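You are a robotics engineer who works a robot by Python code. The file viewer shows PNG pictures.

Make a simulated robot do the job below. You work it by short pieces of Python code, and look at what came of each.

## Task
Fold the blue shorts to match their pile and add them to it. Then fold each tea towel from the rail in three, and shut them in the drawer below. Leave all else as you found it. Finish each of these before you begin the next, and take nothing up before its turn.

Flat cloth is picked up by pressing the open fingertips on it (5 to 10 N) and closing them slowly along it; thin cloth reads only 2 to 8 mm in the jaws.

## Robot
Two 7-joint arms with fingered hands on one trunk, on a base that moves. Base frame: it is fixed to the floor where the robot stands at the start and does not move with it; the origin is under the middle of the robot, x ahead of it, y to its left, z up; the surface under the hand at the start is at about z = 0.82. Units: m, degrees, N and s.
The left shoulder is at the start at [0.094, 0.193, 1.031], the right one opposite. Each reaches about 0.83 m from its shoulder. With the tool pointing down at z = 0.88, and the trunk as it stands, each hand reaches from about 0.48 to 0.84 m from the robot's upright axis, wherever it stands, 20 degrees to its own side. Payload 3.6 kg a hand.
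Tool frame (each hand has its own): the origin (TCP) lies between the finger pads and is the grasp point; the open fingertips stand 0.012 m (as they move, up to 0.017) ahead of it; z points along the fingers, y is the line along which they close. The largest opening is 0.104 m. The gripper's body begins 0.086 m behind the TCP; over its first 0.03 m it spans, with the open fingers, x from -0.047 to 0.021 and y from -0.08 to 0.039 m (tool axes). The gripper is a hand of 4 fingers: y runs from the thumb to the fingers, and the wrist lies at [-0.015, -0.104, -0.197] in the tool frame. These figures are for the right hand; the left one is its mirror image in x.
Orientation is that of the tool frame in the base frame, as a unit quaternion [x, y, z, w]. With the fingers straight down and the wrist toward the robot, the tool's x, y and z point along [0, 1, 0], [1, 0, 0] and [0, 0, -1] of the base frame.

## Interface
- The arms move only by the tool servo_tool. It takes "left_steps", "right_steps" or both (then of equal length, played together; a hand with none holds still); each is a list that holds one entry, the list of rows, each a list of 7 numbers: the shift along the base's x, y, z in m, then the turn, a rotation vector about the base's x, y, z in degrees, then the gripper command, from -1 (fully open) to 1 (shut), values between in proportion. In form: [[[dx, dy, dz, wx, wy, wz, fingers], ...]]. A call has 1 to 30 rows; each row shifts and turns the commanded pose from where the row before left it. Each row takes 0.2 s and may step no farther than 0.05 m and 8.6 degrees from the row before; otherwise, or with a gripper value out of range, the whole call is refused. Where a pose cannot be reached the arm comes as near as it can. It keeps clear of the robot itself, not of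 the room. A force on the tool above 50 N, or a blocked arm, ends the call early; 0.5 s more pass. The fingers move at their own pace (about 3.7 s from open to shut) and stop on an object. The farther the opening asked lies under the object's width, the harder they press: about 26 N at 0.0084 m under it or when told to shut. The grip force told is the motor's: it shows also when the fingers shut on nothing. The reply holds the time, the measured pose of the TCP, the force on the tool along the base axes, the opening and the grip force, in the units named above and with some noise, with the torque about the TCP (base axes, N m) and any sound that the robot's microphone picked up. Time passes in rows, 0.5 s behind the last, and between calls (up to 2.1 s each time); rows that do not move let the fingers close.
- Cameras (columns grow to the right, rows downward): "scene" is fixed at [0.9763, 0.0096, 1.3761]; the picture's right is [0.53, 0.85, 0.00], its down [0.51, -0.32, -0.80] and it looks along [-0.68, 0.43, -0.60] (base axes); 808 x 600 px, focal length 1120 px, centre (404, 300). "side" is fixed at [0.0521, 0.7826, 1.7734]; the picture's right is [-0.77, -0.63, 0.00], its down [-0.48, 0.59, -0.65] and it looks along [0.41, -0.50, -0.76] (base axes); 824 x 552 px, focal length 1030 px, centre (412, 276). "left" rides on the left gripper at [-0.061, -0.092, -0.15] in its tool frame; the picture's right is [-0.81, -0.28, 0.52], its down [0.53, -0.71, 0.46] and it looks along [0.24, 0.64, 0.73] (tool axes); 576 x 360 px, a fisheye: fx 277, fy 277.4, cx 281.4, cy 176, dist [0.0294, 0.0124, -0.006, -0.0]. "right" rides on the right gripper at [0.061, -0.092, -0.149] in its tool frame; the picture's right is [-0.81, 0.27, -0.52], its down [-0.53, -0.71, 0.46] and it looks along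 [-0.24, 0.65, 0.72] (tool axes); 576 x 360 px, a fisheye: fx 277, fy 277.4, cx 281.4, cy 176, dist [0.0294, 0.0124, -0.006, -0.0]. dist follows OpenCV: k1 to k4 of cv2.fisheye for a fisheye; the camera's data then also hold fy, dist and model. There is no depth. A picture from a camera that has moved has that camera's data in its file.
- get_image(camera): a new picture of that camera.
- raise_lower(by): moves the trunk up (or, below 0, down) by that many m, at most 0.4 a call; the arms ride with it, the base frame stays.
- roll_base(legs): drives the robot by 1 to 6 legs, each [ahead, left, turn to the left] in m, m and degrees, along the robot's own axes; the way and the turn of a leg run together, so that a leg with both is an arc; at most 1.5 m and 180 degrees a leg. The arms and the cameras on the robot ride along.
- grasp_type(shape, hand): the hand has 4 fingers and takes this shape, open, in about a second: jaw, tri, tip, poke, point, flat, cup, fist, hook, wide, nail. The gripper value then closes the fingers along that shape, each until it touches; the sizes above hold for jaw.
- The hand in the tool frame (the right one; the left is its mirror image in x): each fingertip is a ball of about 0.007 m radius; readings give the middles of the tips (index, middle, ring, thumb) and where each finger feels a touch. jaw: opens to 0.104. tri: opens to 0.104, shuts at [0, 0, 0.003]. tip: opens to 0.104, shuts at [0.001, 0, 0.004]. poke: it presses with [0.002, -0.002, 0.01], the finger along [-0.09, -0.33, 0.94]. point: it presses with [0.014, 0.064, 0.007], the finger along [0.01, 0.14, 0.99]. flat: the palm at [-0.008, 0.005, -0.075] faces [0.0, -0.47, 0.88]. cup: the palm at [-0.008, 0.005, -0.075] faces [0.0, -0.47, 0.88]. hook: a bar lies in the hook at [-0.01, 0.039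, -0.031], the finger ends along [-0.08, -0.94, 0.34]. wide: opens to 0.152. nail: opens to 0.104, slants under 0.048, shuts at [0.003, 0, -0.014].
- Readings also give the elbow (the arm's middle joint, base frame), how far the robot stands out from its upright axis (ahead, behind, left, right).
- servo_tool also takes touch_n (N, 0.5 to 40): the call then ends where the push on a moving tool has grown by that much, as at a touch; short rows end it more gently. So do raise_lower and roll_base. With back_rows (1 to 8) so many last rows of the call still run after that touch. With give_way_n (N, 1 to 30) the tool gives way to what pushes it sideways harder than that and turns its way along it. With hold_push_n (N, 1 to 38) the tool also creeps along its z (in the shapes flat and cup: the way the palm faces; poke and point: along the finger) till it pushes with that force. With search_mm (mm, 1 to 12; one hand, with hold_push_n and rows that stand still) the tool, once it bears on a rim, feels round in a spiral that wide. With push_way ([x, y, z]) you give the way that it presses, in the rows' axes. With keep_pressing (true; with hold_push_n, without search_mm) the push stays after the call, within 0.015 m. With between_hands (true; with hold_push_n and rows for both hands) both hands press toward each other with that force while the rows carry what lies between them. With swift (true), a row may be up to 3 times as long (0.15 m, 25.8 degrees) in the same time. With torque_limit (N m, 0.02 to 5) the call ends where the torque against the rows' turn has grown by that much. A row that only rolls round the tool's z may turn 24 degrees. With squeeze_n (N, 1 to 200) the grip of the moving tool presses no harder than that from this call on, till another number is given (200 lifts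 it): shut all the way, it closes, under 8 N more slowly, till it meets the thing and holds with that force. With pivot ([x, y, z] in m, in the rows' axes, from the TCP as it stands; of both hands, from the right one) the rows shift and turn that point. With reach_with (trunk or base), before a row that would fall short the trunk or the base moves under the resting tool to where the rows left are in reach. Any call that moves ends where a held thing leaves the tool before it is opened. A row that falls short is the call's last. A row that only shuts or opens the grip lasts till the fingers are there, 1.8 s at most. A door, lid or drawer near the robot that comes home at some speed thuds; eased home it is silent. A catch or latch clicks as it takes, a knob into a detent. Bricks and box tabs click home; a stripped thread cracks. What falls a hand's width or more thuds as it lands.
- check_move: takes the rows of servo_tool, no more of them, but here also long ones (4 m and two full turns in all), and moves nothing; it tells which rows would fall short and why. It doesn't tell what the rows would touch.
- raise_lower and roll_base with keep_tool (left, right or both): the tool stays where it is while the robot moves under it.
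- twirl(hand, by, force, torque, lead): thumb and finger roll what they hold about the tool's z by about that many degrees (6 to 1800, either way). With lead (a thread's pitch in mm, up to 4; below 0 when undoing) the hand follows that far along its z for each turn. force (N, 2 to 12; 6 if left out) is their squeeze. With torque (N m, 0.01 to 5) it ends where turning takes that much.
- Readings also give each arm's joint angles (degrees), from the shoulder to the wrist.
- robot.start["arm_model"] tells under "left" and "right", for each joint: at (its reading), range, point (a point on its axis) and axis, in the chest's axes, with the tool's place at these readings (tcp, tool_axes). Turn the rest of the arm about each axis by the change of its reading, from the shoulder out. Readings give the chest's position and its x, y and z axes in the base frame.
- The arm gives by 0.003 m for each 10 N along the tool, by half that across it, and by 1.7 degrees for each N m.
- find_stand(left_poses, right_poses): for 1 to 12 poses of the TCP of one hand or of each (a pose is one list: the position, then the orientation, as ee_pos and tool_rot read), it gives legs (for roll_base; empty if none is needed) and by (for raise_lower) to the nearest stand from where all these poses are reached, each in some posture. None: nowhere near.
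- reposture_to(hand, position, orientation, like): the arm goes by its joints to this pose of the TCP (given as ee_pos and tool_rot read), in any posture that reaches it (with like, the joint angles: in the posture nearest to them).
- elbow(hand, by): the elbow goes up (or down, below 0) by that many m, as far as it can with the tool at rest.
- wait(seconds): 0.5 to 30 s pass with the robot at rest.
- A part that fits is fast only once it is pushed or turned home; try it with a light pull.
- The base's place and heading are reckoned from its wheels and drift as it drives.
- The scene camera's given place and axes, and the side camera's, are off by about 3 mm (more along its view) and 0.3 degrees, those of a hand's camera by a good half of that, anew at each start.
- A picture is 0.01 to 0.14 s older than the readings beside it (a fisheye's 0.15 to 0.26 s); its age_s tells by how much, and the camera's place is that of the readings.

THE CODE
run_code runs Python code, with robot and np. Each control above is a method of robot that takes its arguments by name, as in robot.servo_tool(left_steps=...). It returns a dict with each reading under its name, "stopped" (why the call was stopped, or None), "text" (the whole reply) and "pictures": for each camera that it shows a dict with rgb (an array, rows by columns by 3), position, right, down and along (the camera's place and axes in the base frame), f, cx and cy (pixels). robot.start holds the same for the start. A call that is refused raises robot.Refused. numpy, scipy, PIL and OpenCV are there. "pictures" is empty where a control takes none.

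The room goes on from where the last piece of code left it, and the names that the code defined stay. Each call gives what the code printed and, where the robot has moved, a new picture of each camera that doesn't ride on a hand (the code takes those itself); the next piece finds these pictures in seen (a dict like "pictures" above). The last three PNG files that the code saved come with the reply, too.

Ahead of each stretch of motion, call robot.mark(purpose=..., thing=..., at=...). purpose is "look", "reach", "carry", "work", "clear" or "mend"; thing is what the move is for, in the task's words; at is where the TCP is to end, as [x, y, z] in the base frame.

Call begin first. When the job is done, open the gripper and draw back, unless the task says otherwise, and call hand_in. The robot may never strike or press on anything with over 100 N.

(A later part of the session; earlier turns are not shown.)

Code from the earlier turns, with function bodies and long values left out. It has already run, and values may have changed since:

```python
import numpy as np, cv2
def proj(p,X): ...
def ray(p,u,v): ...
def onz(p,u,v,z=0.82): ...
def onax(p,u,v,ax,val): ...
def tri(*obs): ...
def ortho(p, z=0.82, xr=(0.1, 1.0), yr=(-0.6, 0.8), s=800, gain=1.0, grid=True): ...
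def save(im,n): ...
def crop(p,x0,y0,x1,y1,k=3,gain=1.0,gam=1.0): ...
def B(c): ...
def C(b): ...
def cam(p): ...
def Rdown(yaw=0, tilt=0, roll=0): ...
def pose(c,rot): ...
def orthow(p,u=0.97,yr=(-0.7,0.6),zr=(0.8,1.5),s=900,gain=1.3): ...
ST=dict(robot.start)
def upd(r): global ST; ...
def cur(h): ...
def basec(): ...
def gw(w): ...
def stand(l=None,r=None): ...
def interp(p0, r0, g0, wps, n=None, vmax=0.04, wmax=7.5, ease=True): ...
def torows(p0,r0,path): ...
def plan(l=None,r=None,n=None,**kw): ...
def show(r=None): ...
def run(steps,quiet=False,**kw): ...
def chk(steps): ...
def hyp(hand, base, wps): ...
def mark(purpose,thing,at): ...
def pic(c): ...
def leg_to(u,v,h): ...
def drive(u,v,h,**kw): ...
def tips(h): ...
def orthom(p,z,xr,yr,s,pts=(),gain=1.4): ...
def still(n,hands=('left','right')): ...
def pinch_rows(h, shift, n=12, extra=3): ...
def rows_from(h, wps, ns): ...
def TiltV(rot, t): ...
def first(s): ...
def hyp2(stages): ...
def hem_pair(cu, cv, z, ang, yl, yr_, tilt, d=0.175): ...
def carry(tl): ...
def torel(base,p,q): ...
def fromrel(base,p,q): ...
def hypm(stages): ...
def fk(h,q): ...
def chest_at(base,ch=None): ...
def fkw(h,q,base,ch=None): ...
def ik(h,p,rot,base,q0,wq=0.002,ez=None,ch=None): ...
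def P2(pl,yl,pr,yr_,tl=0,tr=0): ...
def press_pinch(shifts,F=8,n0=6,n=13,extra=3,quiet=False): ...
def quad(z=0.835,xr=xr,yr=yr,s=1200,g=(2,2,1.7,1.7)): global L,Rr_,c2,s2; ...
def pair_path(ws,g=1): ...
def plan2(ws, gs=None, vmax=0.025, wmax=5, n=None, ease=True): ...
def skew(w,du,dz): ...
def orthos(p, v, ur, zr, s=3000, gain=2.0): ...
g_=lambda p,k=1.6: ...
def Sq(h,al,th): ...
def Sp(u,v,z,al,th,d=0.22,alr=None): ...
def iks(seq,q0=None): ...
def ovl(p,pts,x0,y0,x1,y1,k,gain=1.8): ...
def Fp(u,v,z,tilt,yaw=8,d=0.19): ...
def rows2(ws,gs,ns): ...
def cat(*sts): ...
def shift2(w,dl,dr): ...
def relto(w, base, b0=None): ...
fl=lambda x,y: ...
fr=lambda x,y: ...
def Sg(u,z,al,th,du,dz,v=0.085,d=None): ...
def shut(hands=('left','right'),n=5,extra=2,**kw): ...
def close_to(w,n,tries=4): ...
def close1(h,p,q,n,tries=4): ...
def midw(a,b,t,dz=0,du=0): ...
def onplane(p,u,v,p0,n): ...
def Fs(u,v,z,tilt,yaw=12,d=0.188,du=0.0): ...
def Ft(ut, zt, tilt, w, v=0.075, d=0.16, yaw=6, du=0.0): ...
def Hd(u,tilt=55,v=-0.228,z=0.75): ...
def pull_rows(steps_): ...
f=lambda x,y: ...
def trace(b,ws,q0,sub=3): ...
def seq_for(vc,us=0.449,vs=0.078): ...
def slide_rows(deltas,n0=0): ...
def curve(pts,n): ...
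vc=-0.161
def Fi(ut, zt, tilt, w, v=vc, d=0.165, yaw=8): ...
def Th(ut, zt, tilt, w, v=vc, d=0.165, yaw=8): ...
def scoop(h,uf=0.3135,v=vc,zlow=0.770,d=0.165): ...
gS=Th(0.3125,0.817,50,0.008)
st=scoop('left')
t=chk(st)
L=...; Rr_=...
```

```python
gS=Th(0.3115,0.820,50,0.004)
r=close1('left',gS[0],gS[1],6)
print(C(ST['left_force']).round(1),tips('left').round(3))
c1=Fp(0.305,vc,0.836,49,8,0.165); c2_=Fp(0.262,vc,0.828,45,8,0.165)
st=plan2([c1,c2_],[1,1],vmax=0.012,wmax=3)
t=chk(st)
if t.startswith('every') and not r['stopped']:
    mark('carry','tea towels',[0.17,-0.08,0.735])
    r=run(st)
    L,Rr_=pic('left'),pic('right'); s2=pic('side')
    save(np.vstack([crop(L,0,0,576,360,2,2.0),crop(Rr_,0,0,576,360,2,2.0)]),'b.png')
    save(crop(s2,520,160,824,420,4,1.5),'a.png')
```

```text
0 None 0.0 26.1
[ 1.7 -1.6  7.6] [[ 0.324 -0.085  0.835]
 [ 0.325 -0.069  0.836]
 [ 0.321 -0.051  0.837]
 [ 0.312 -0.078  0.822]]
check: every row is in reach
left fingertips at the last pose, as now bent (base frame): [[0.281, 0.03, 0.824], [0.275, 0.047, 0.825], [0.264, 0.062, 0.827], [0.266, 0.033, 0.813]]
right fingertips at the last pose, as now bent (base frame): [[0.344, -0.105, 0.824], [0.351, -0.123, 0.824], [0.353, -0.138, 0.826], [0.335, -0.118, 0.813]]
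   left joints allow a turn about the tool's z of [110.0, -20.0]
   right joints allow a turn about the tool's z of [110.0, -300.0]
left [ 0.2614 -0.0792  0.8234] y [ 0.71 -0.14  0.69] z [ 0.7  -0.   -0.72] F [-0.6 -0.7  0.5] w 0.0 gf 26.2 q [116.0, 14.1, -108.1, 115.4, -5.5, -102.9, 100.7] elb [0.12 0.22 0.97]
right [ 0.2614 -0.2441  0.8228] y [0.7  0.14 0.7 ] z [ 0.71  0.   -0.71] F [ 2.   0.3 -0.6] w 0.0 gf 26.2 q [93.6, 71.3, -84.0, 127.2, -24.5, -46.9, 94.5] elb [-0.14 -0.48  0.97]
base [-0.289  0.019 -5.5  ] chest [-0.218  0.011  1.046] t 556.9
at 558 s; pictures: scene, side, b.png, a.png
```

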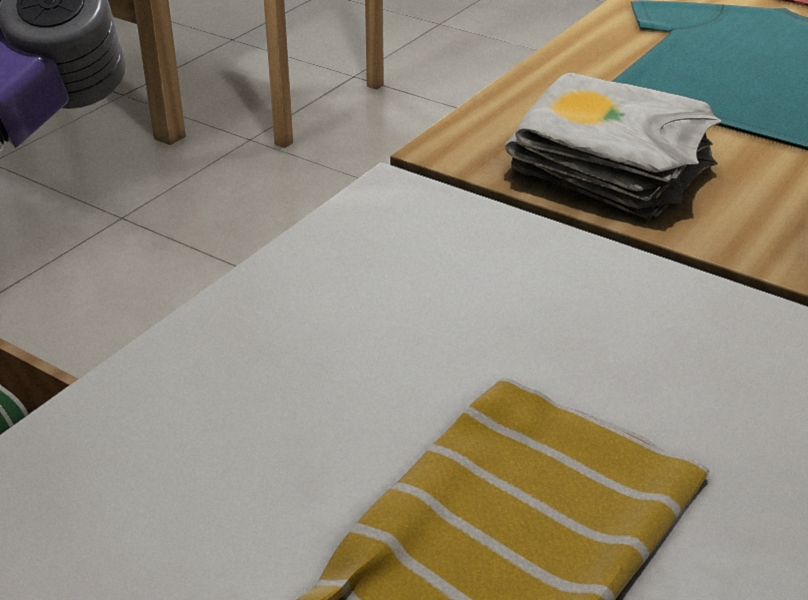

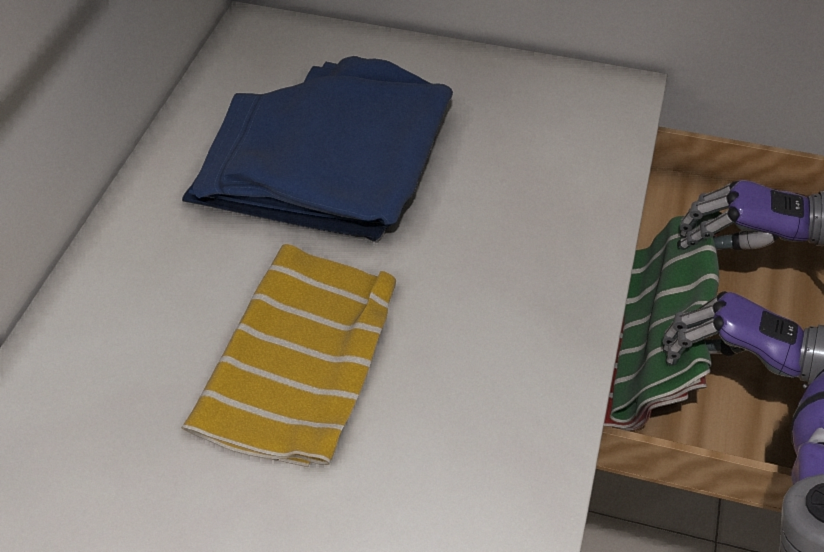

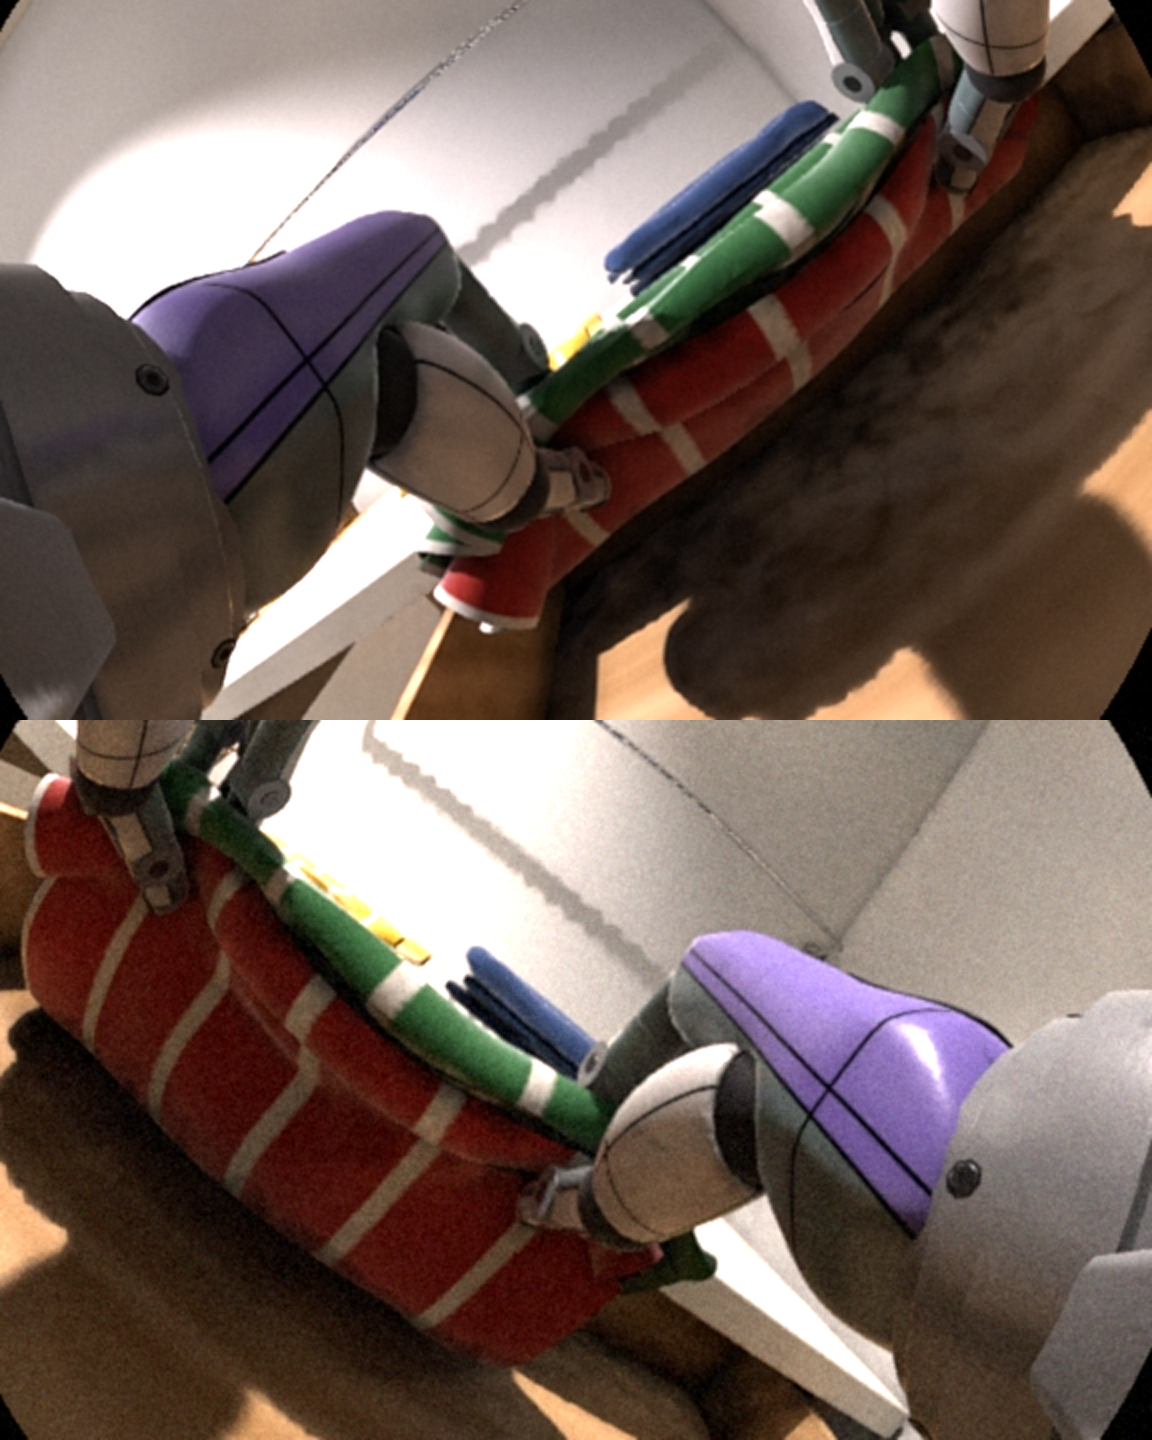

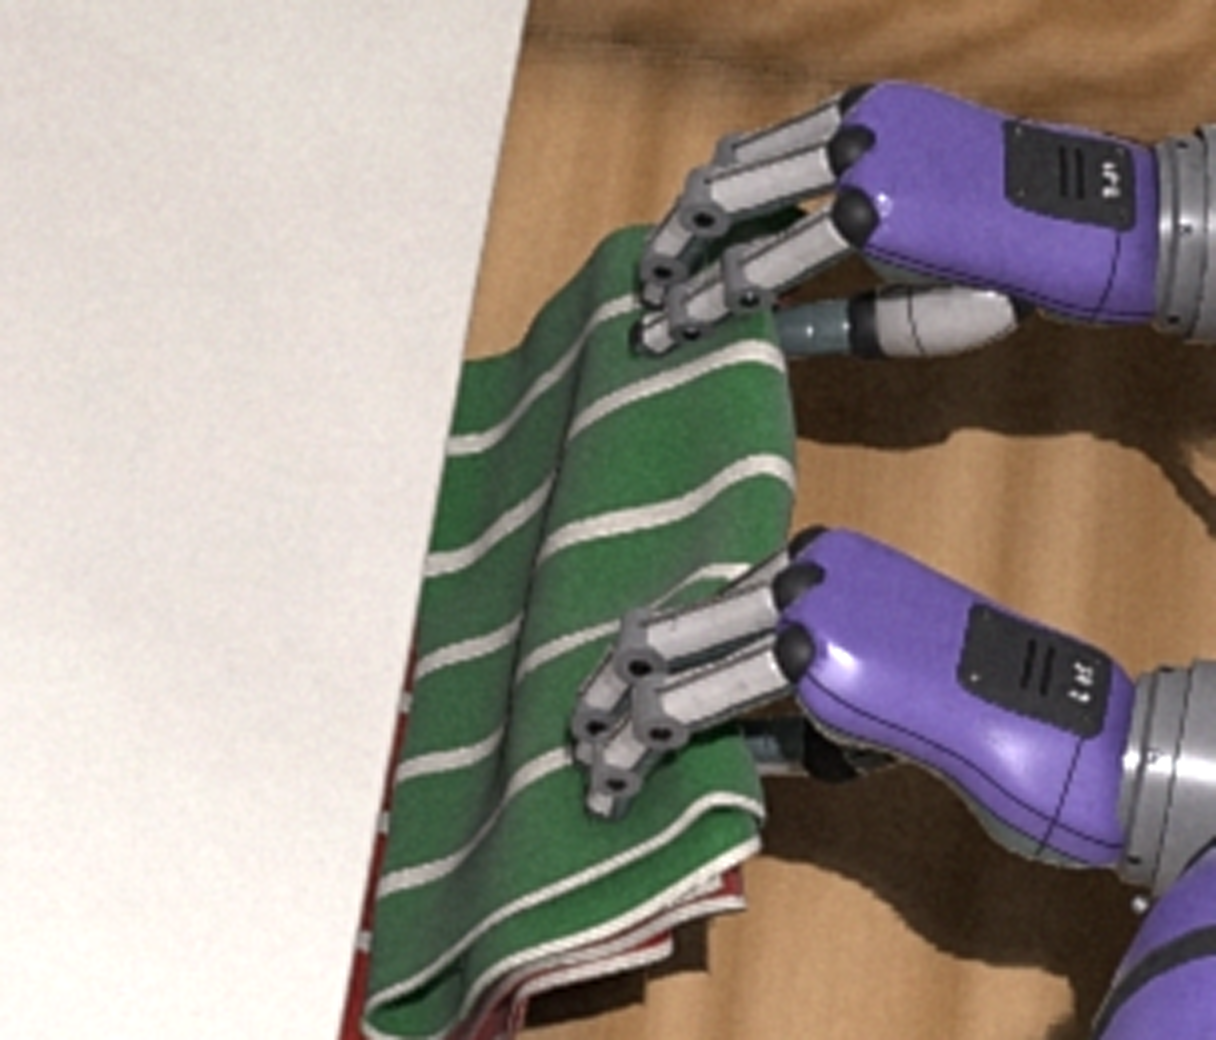

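```python
L,Rr_=pic('left'),pic('right'); s2=pic('side'); c2=pic('scene')
save(np.vstack([crop(L,0,0,576,360,2,2.0),crop(Rr_,0,0,576,360,2,2.0)]),'b.png')
save(crop(s2,560,190,800,460,4,1.5),'a.png')
```

```text
at 558 s; pictures: b.png, a.png
```

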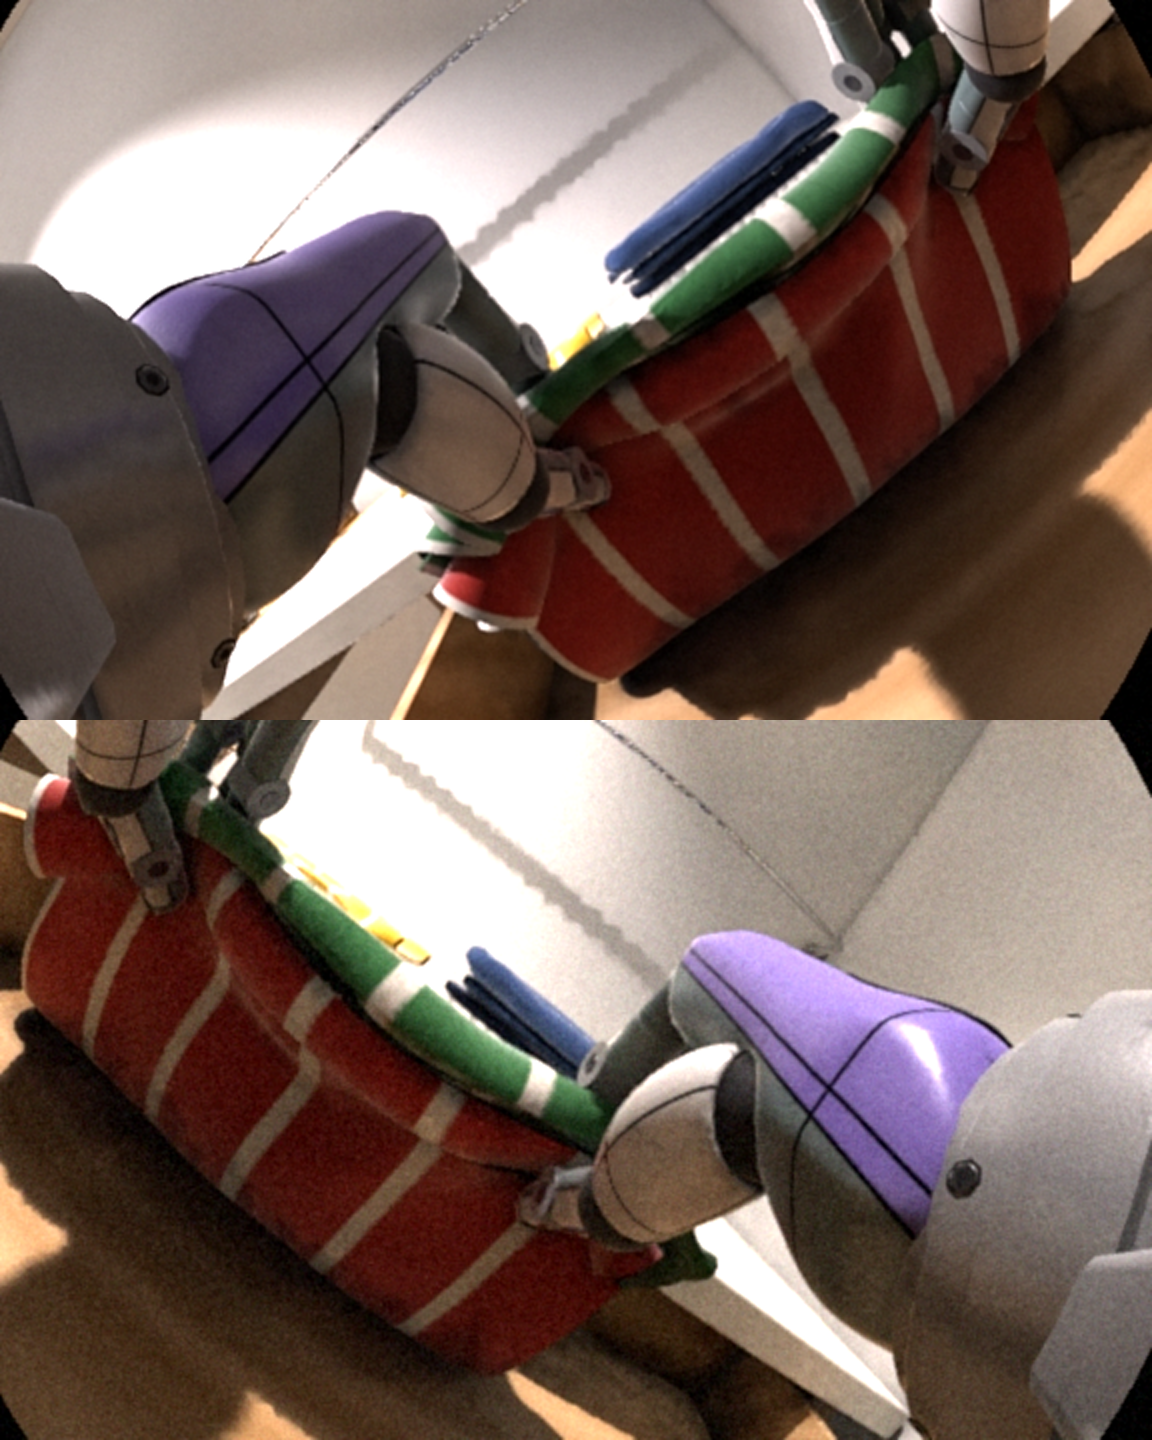

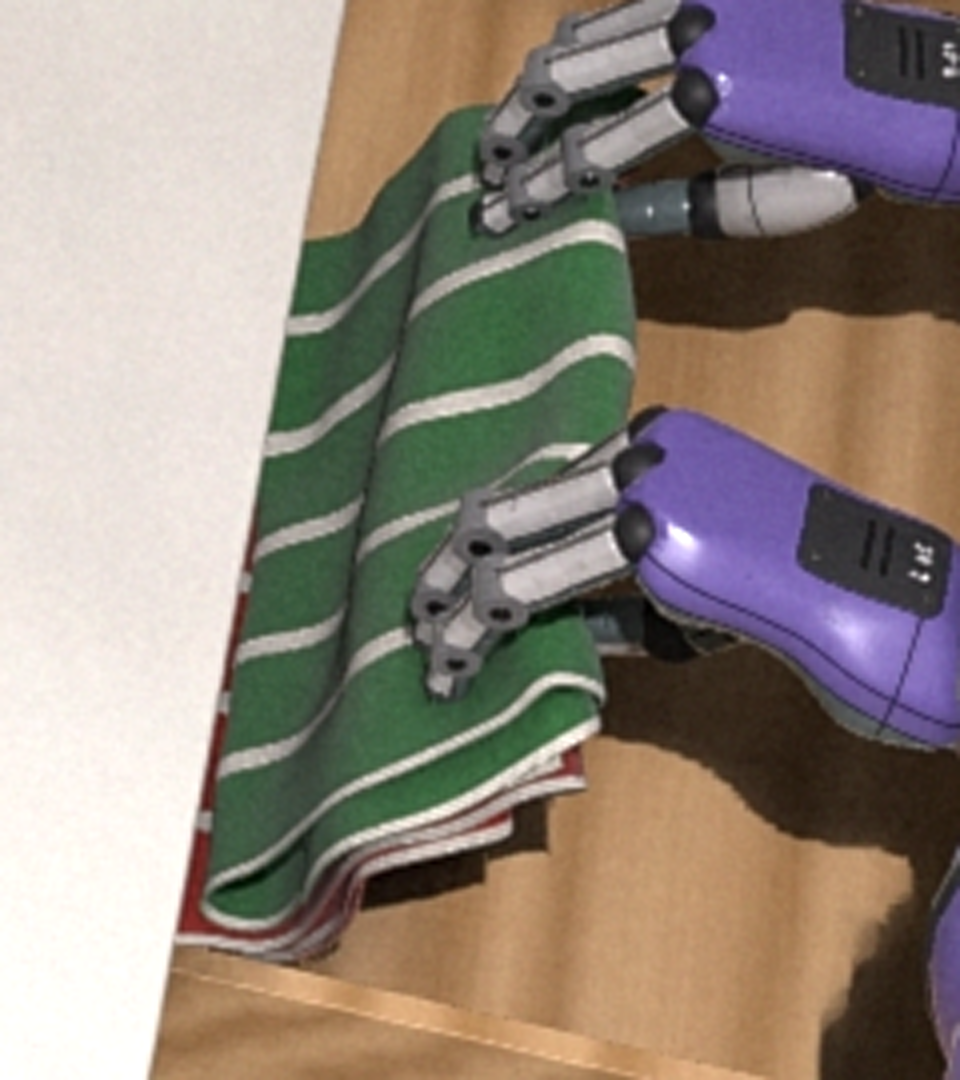

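```python
path=[Fp(0.233,vc,0.792,38,8,0.165),Fp(0.203,vc,0.758,30,8,0.165),Fp(0.181,vc,0.737,23,8,0.165)]
iks([(tuple(basec().round(3).tolist()),path)])
st=plan2(path,[1]*3,vmax=0.012,wmax=3)
t=chk(st)
if t.startswith('every'):
    r=run(st)
    L,Rr_=pic('left'),pic('right'); s2=pic('side')
    save(np.vstack([crop(L,0,0,576,360,2,1.7),crop(Rr_,0,0,576,360,2,1.7)]),'b.png')
    save(crop(s2,584,190,824,490,4,1.5),'a.png')
```

```text
(-0.289, 0.019, -5.5) [ 0.23 -0.16  0.79] [113, 13, -107, 119, -2, -106, 101] e0.0 el[0.13 0.22 0.95] | [93, 75, -86, 132, -19, -48, 91] e0.0 el[-0.15 -0.48  0.97]
(-0.289, 0.019, -5.5) [ 0.2  -0.16  0.76] [109, 13, -106, 120, 2, -106, 102] e0.0 el[0.12 0.22 0.93] | [92, 76, -89, 134, -12, -48, 88] e0.0 el[-0.16 -0.48  0.97]
(-0.289, 0.019, -5.5) [ 0.18 -0.16  0.74] [106, 13, -104, 121, 7, -105, 102] e0.0 el[0.12 0.22 0.92] | [93, 77, -90, 135, -3, -48, 83] e0.0 el[-0.16 -0.49  0.98]
check: every row is in reach
left fingertips at the last pose, as now bent (base frame): [[0.206, -0.002, 0.734], [0.199, 0.015, 0.735], [0.189, 0.029, 0.739], [0.19, 0.0, 0.729]]
right fingertips at the last pose, as now bent (base frame): [[0.269, -0.137, 0.734], [0.277, -0.155, 0.736], [0.28, -0.171, 0.738], [0.258, -0.151, 0.73]]
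   left joints allow a turn about the tool's z of [100.0, -60.0]
   right joints allow a turn about the tool's z of [100.0, -30.0]
left [ 0.1813 -0.0785  0.7386] y [ 0.91 -0.14  0.39] z [ 0.39 -0.   -0.92] F [ 0.9 -0.7  3.9] w 0.0 gf 26.2 q [106.6, 13.9, -104.3, 120.0, 6.9, -103.8, 102.3] elb [0.11 0.22 0.92]
right [ 0.1813 -0.2428  0.7378] y [0.91 0.14 0.38] z [ 0.39  0.   -0.92] F [2.5 0.2 0.2] w 0.0 gf 25.9 q [95.2, 75.5, -91.9, 133.3, -2.6, -48.2, 82.9] elb [-0.16 -0.48  0.98]
base [-0.289  0.019 -5.5  ] chest [-0.218  0.011  1.046] t 561.1
at 562 s; pictures: scene, side, b.png, a.png
```

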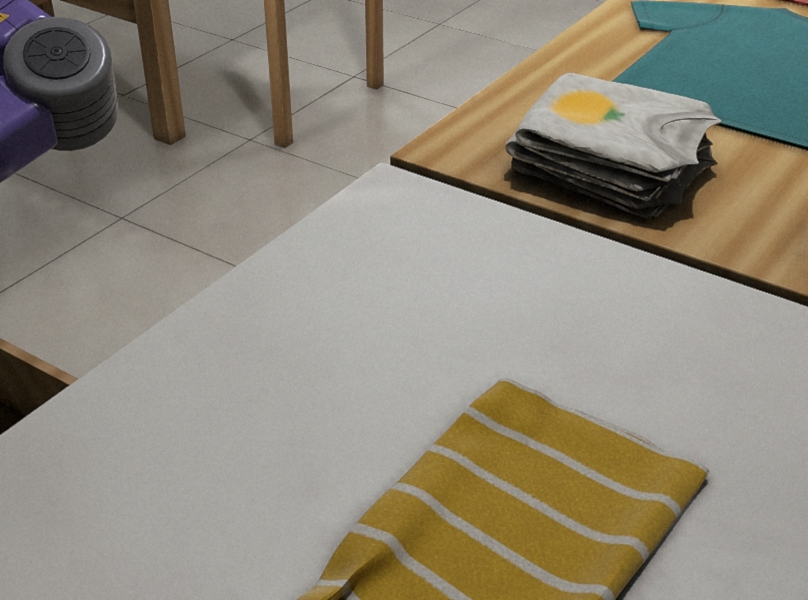

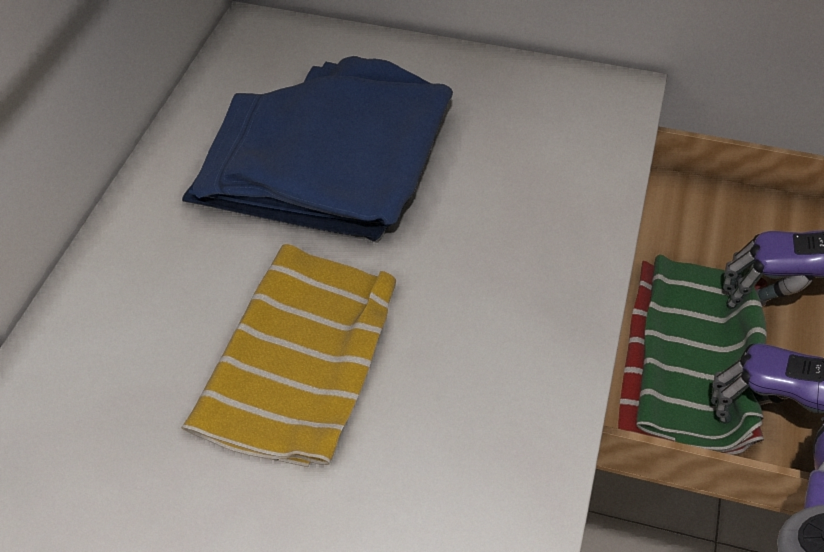

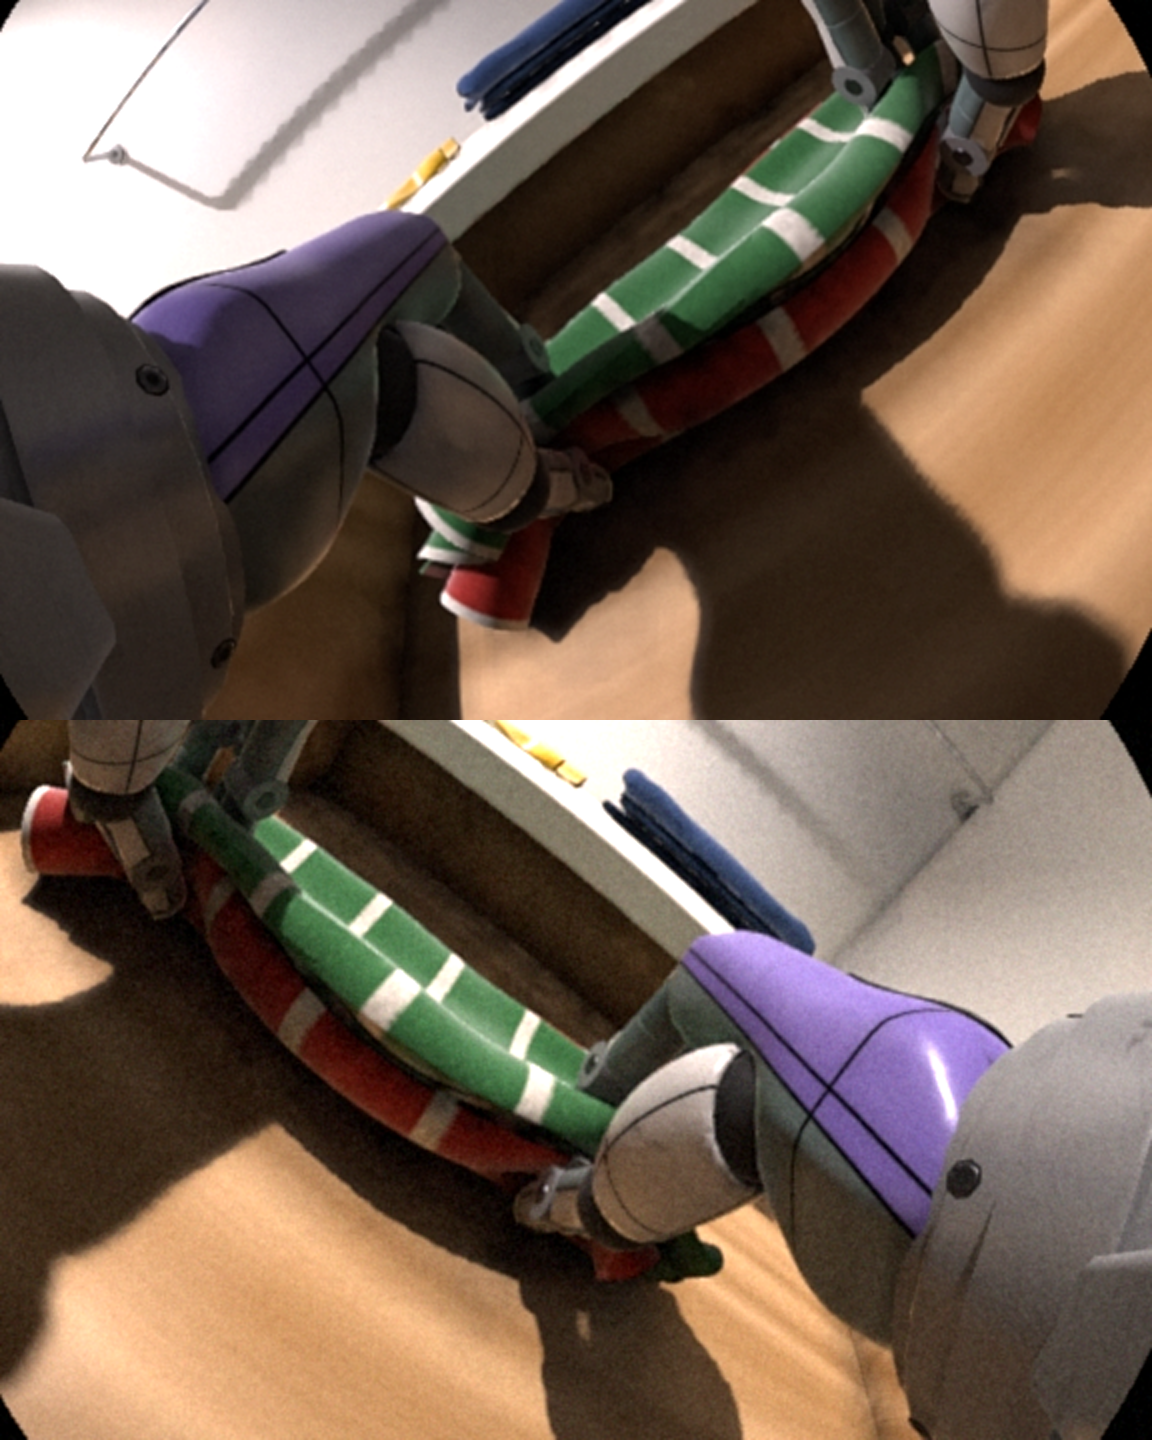

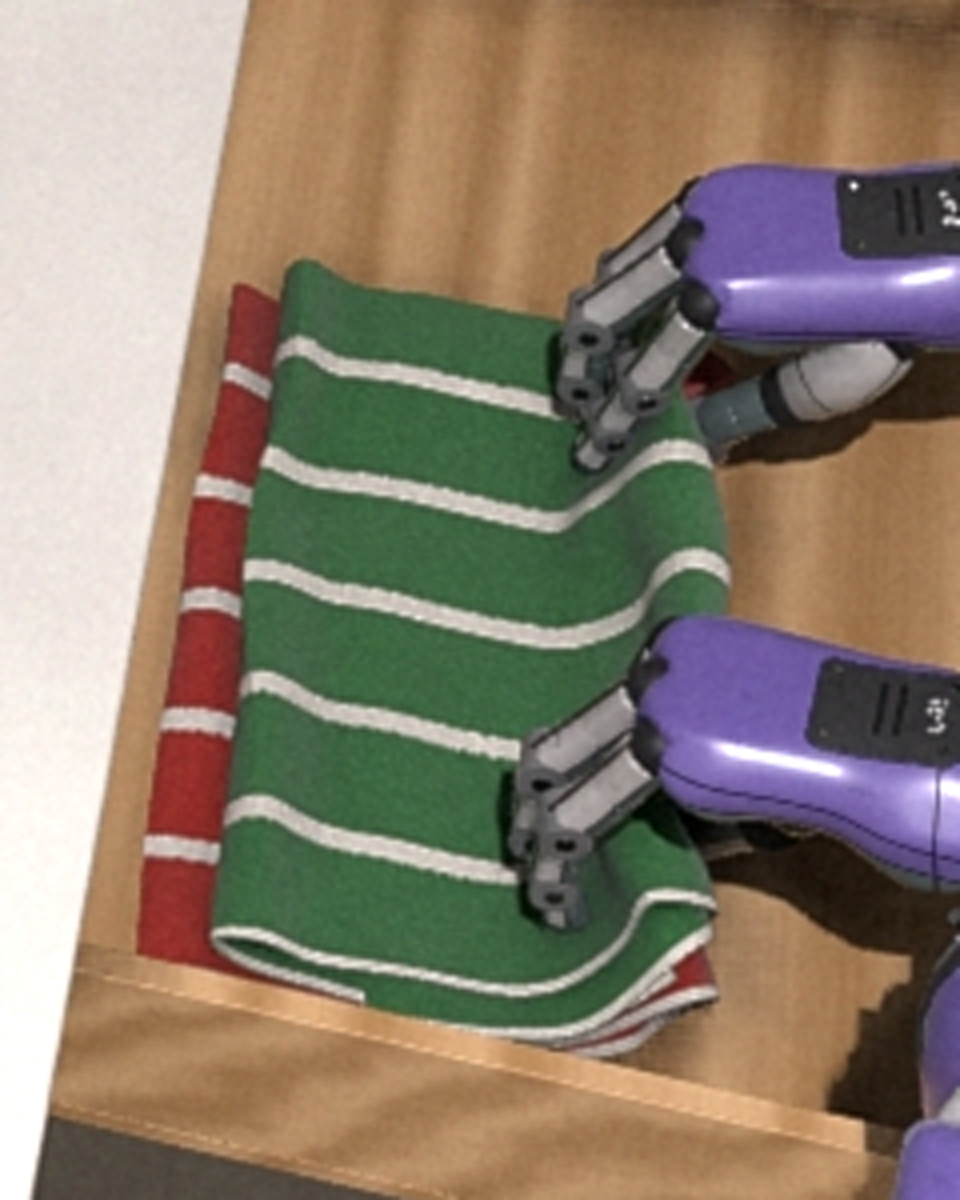

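```python
show()
ps=pic('scene'); pd=pic('side'); pl=pic('left'); pr=pic('right')
from PIL import Image
Image.fromarray(np.hstack([pl['rgb'],pr['rgb']])).save('hands.png')
Image.fromarray(ps['rgb']).save('scene.png'); Image.fromarray(pd['rgb']).save('side.png')
```

```text
left [ 0.1813 -0.0785  0.7386] y [ 0.91 -0.14  0.39] z [ 0.39 -0.   -0.92] F [ 0.9 -0.7  3.9] w 0.0 gf 26.2 q [106.6, 13.9, -104.3, 120.0, 6.9, -103.8, 102.3] elb [0.11 0.22 0.92]
right [ 0.1813 -0.2428  0.7378] y [0.91 0.14 0.38] z [ 0.39  0.   -0.92] F [2.5 0.2 0.2] w 0.0 gf 25.9 q [95.2, 75.5, -91.9, 133.3, -2.6, -48.2, 82.9] elb [-0.16 -0.48  0.98]
base [-0.289  0.019 -5.5  ] chest [-0.218  0.011  1.046] t 561.1
at 566 s; pictures: hands.png, scene.png, side.png
```

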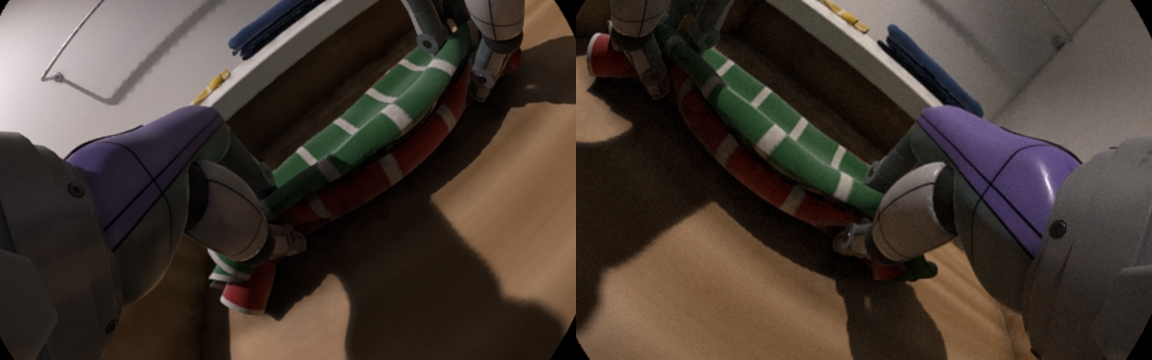

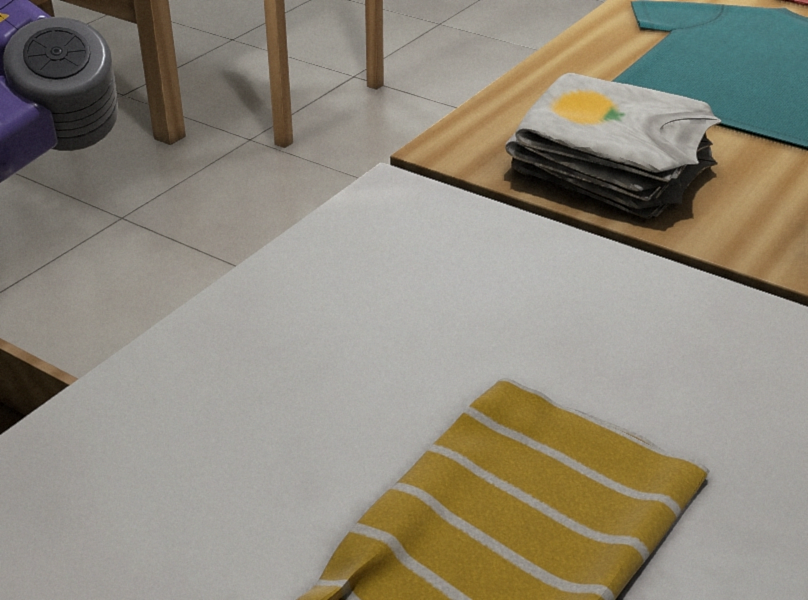

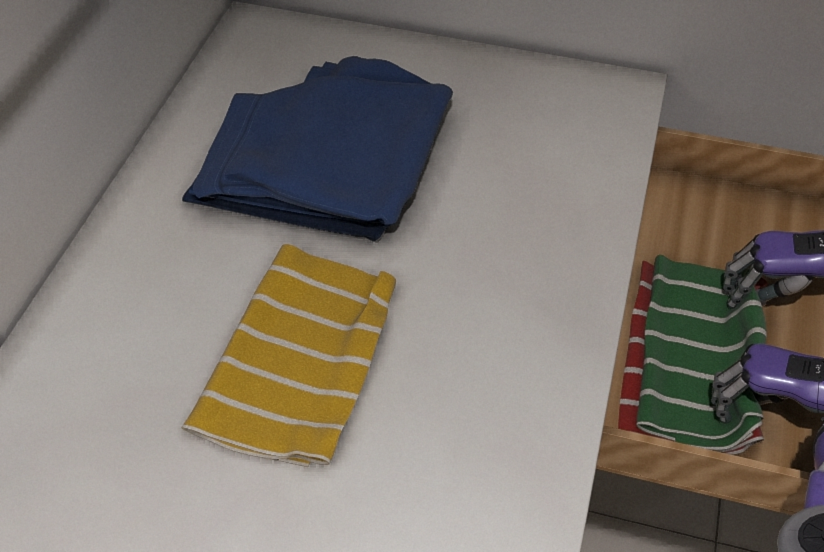

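```python
save(crop(pd,590,200,824,500,4),'z.png')
for h in('left','right'): print(tips(h).round(4))
# camera and thumb positions for candidate poses
def info(P,w):
    for (p,q),s in (((P[0],P[1]),-1),((P[2],P[3]),1)):
        print(' tcp',p.round(3),'thumb',(p+q.apply([0,-w/2-0.0075,0.0025])).round(3),'fing',(p+q.apply([-s*0.003,w/2+0.007,0.0035])).round(3),'cam',(p+q.apply([s*0.061,-0.092,-0.15])).round(3),'wrist',(p+q.apply([-s*0.015,-0.104,-0.197])).round(3))
info(Fp(0.181,-0.161,0.738,23,8,0.165),0)
info(Fp(0.181,-0.161,0.742,20,8,0.165),0.03)
info(Fp(0.12,vc,0.75,-5,8,0.165),0.03)
```

```text
[[ 0.188  -0.0864  0.7356]
 [ 0.1882 -0.0684  0.7371]
 [ 0.1849 -0.0513  0.74  ]
 [ 0.1722 -0.0786  0.7307]]
[[ 0.1895 -0.235   0.7348]
 [ 0.1896 -0.254   0.7367]
 [ 0.1863 -0.269   0.7386]
 [ 0.1741 -0.2429  0.73  ]]
 tcp [ 0.181 -0.078  0.738] thumb [ 0.175 -0.077  0.733] fing [ 0.189 -0.077  0.738] cam [ 0.031 -0.126  0.837] wrist [ 0.011 -0.049  0.88 ]
 tcp [ 0.181 -0.244  0.738] thumb [ 0.175 -0.245  0.733] fing [ 0.189 -0.245  0.738] cam [ 0.031 -0.196  0.837] wrist [ 0.011 -0.273  0.88 ]
 tcp [ 0.181 -0.078  0.742] thumb [ 0.161 -0.075  0.732] fing [ 0.203 -0.079  0.746] cam [ 0.036 -0.126  0.849] wrist [ 0.019 -0.049  0.893]
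 tcp [ 0.181 -0.244  0.742] thumb [ 0.161 -0.247  0.732] fing [ 0.203 -0.243  0.746] cam [ 0.036 -0.196  0.849] wrist [ 0.019 -0.273  0.893]
 tcp [ 0.12  -0.078  0.75 ] thumb [ 0.098 -0.075  0.749] fing [ 0.142 -0.079  0.745] cam [ 0.034 -0.126  0.908] wrist [ 0.037 -0.049  0.955]
 tcp [ 0.12  -0.244  0.75 ] thumb [ 0.098 -0.247  0.749] fing [ 0.142 -0.243  0.745] cam [ 0.034 -0.196  0.908] wrist [ 0.037 -0.273  0.955]
at 566 s; pictures: z.png
```

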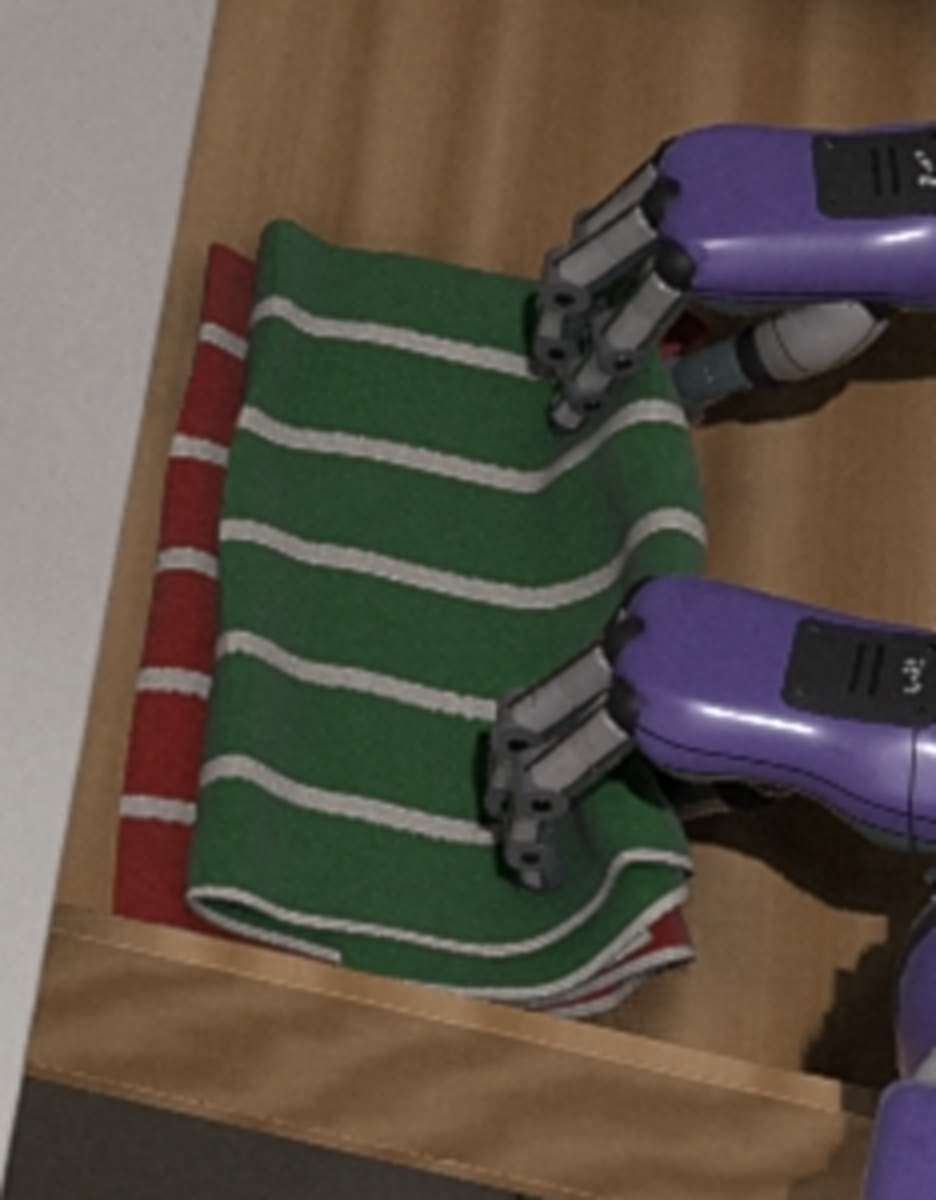

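```python
W1=Fp(0.178,vc,0.743,20,8,0.165); W2=Fp(0.158,vc,0.751,13,8,0.165)
info(W1,0.03); info(W2,0.09)
st=rows2([W1,W2,W2],[gw(0.03),gw(0.09),gw(0.09)],[6,11,1])
if chk(st).startswith('every'):
    mark('clear','red and green tea towels',[0.158,vc,0.751])
    r=run(st)
    pd=pic('side'); pl=pic('left'); pr=pic('right')
    save(crop(pd,590,200,824,500,4),'z.png'); save(np.hstack([pl['rgb'],pr['rgb']]),'hands.png')
```

```text
tcp [ 0.178 -0.078  0.743] thumb [ 0.158 -0.075  0.733] fing [ 0.2   -0.079  0.747] cam [ 0.033 -0.126  0.85 ] wrist [ 0.016 -0.049  0.894]
 tcp [ 0.178 -0.244  0.743] thumb [ 0.158 -0.247  0.733] fing [ 0.2   -0.243  0.747] cam [ 0.033 -0.196  0.85 ] wrist [ 0.016 -0.273  0.894]
 tcp [ 0.158 -0.078  0.751] thumb [ 0.108 -0.071  0.737] fing [ 0.209 -0.083  0.759] cam [ 0.027 -0.126  0.875] wrist [ 0.015 -0.049  0.92 ]
 tcp [ 0.158 -0.244  0.751] thumb [ 0.108 -0.251  0.737] fing [ 0.209 -0.239  0.759] cam [ 0.027 -0.196  0.875] wrist [ 0.015 -0.273  0.92 ]
check: every row is in reach
left fingertips at the last pose, as now bent (base frame): [[0.184, -0.011, 0.745], [0.177, 0.005, 0.746], [0.167, 0.02, 0.75], [0.166, -0.01, 0.743]]
right fingertips at the last pose, as now bent (base frame): [[0.247, -0.147, 0.746], [0.254, -0.165, 0.747], [0.258, -0.18, 0.75], [0.235, -0.162, 0.744]]
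   left joints allow a turn about the tool's z of [90.0, -60.0]
   right joints allow a turn about the tool's z of [100.0, -30.0]
left [ 0.158  -0.0775  0.7491] y [ 0.97 -0.14  0.22] z [ 0.22  0.01 -0.97] F [ 0.1 -0.2 -0.1] w 0.0914 gf 0.0 q [106.9, 14.6, -97.2, 122.7, 19.7, -104.7, 99.6] elb [0.11 0.22 0.93]
right [ 0.1578 -0.243   0.7497] y [0.96 0.14 0.22] z [ 0.23  0.   -0.97] F [ 1.7  0.3 -0.8] w 0.0905 gf 0.0 q [101.7, 77.6, -91.0, 136.6, 19.4, -51.0, 70.0] elb [-0.16 -0.49  0.99]
base [-0.289  0.019 -5.5  ] chest [-0.218  0.011  1.046] t 572.0
at 572 s; pictures: scene, side, z.png, hands.png
```

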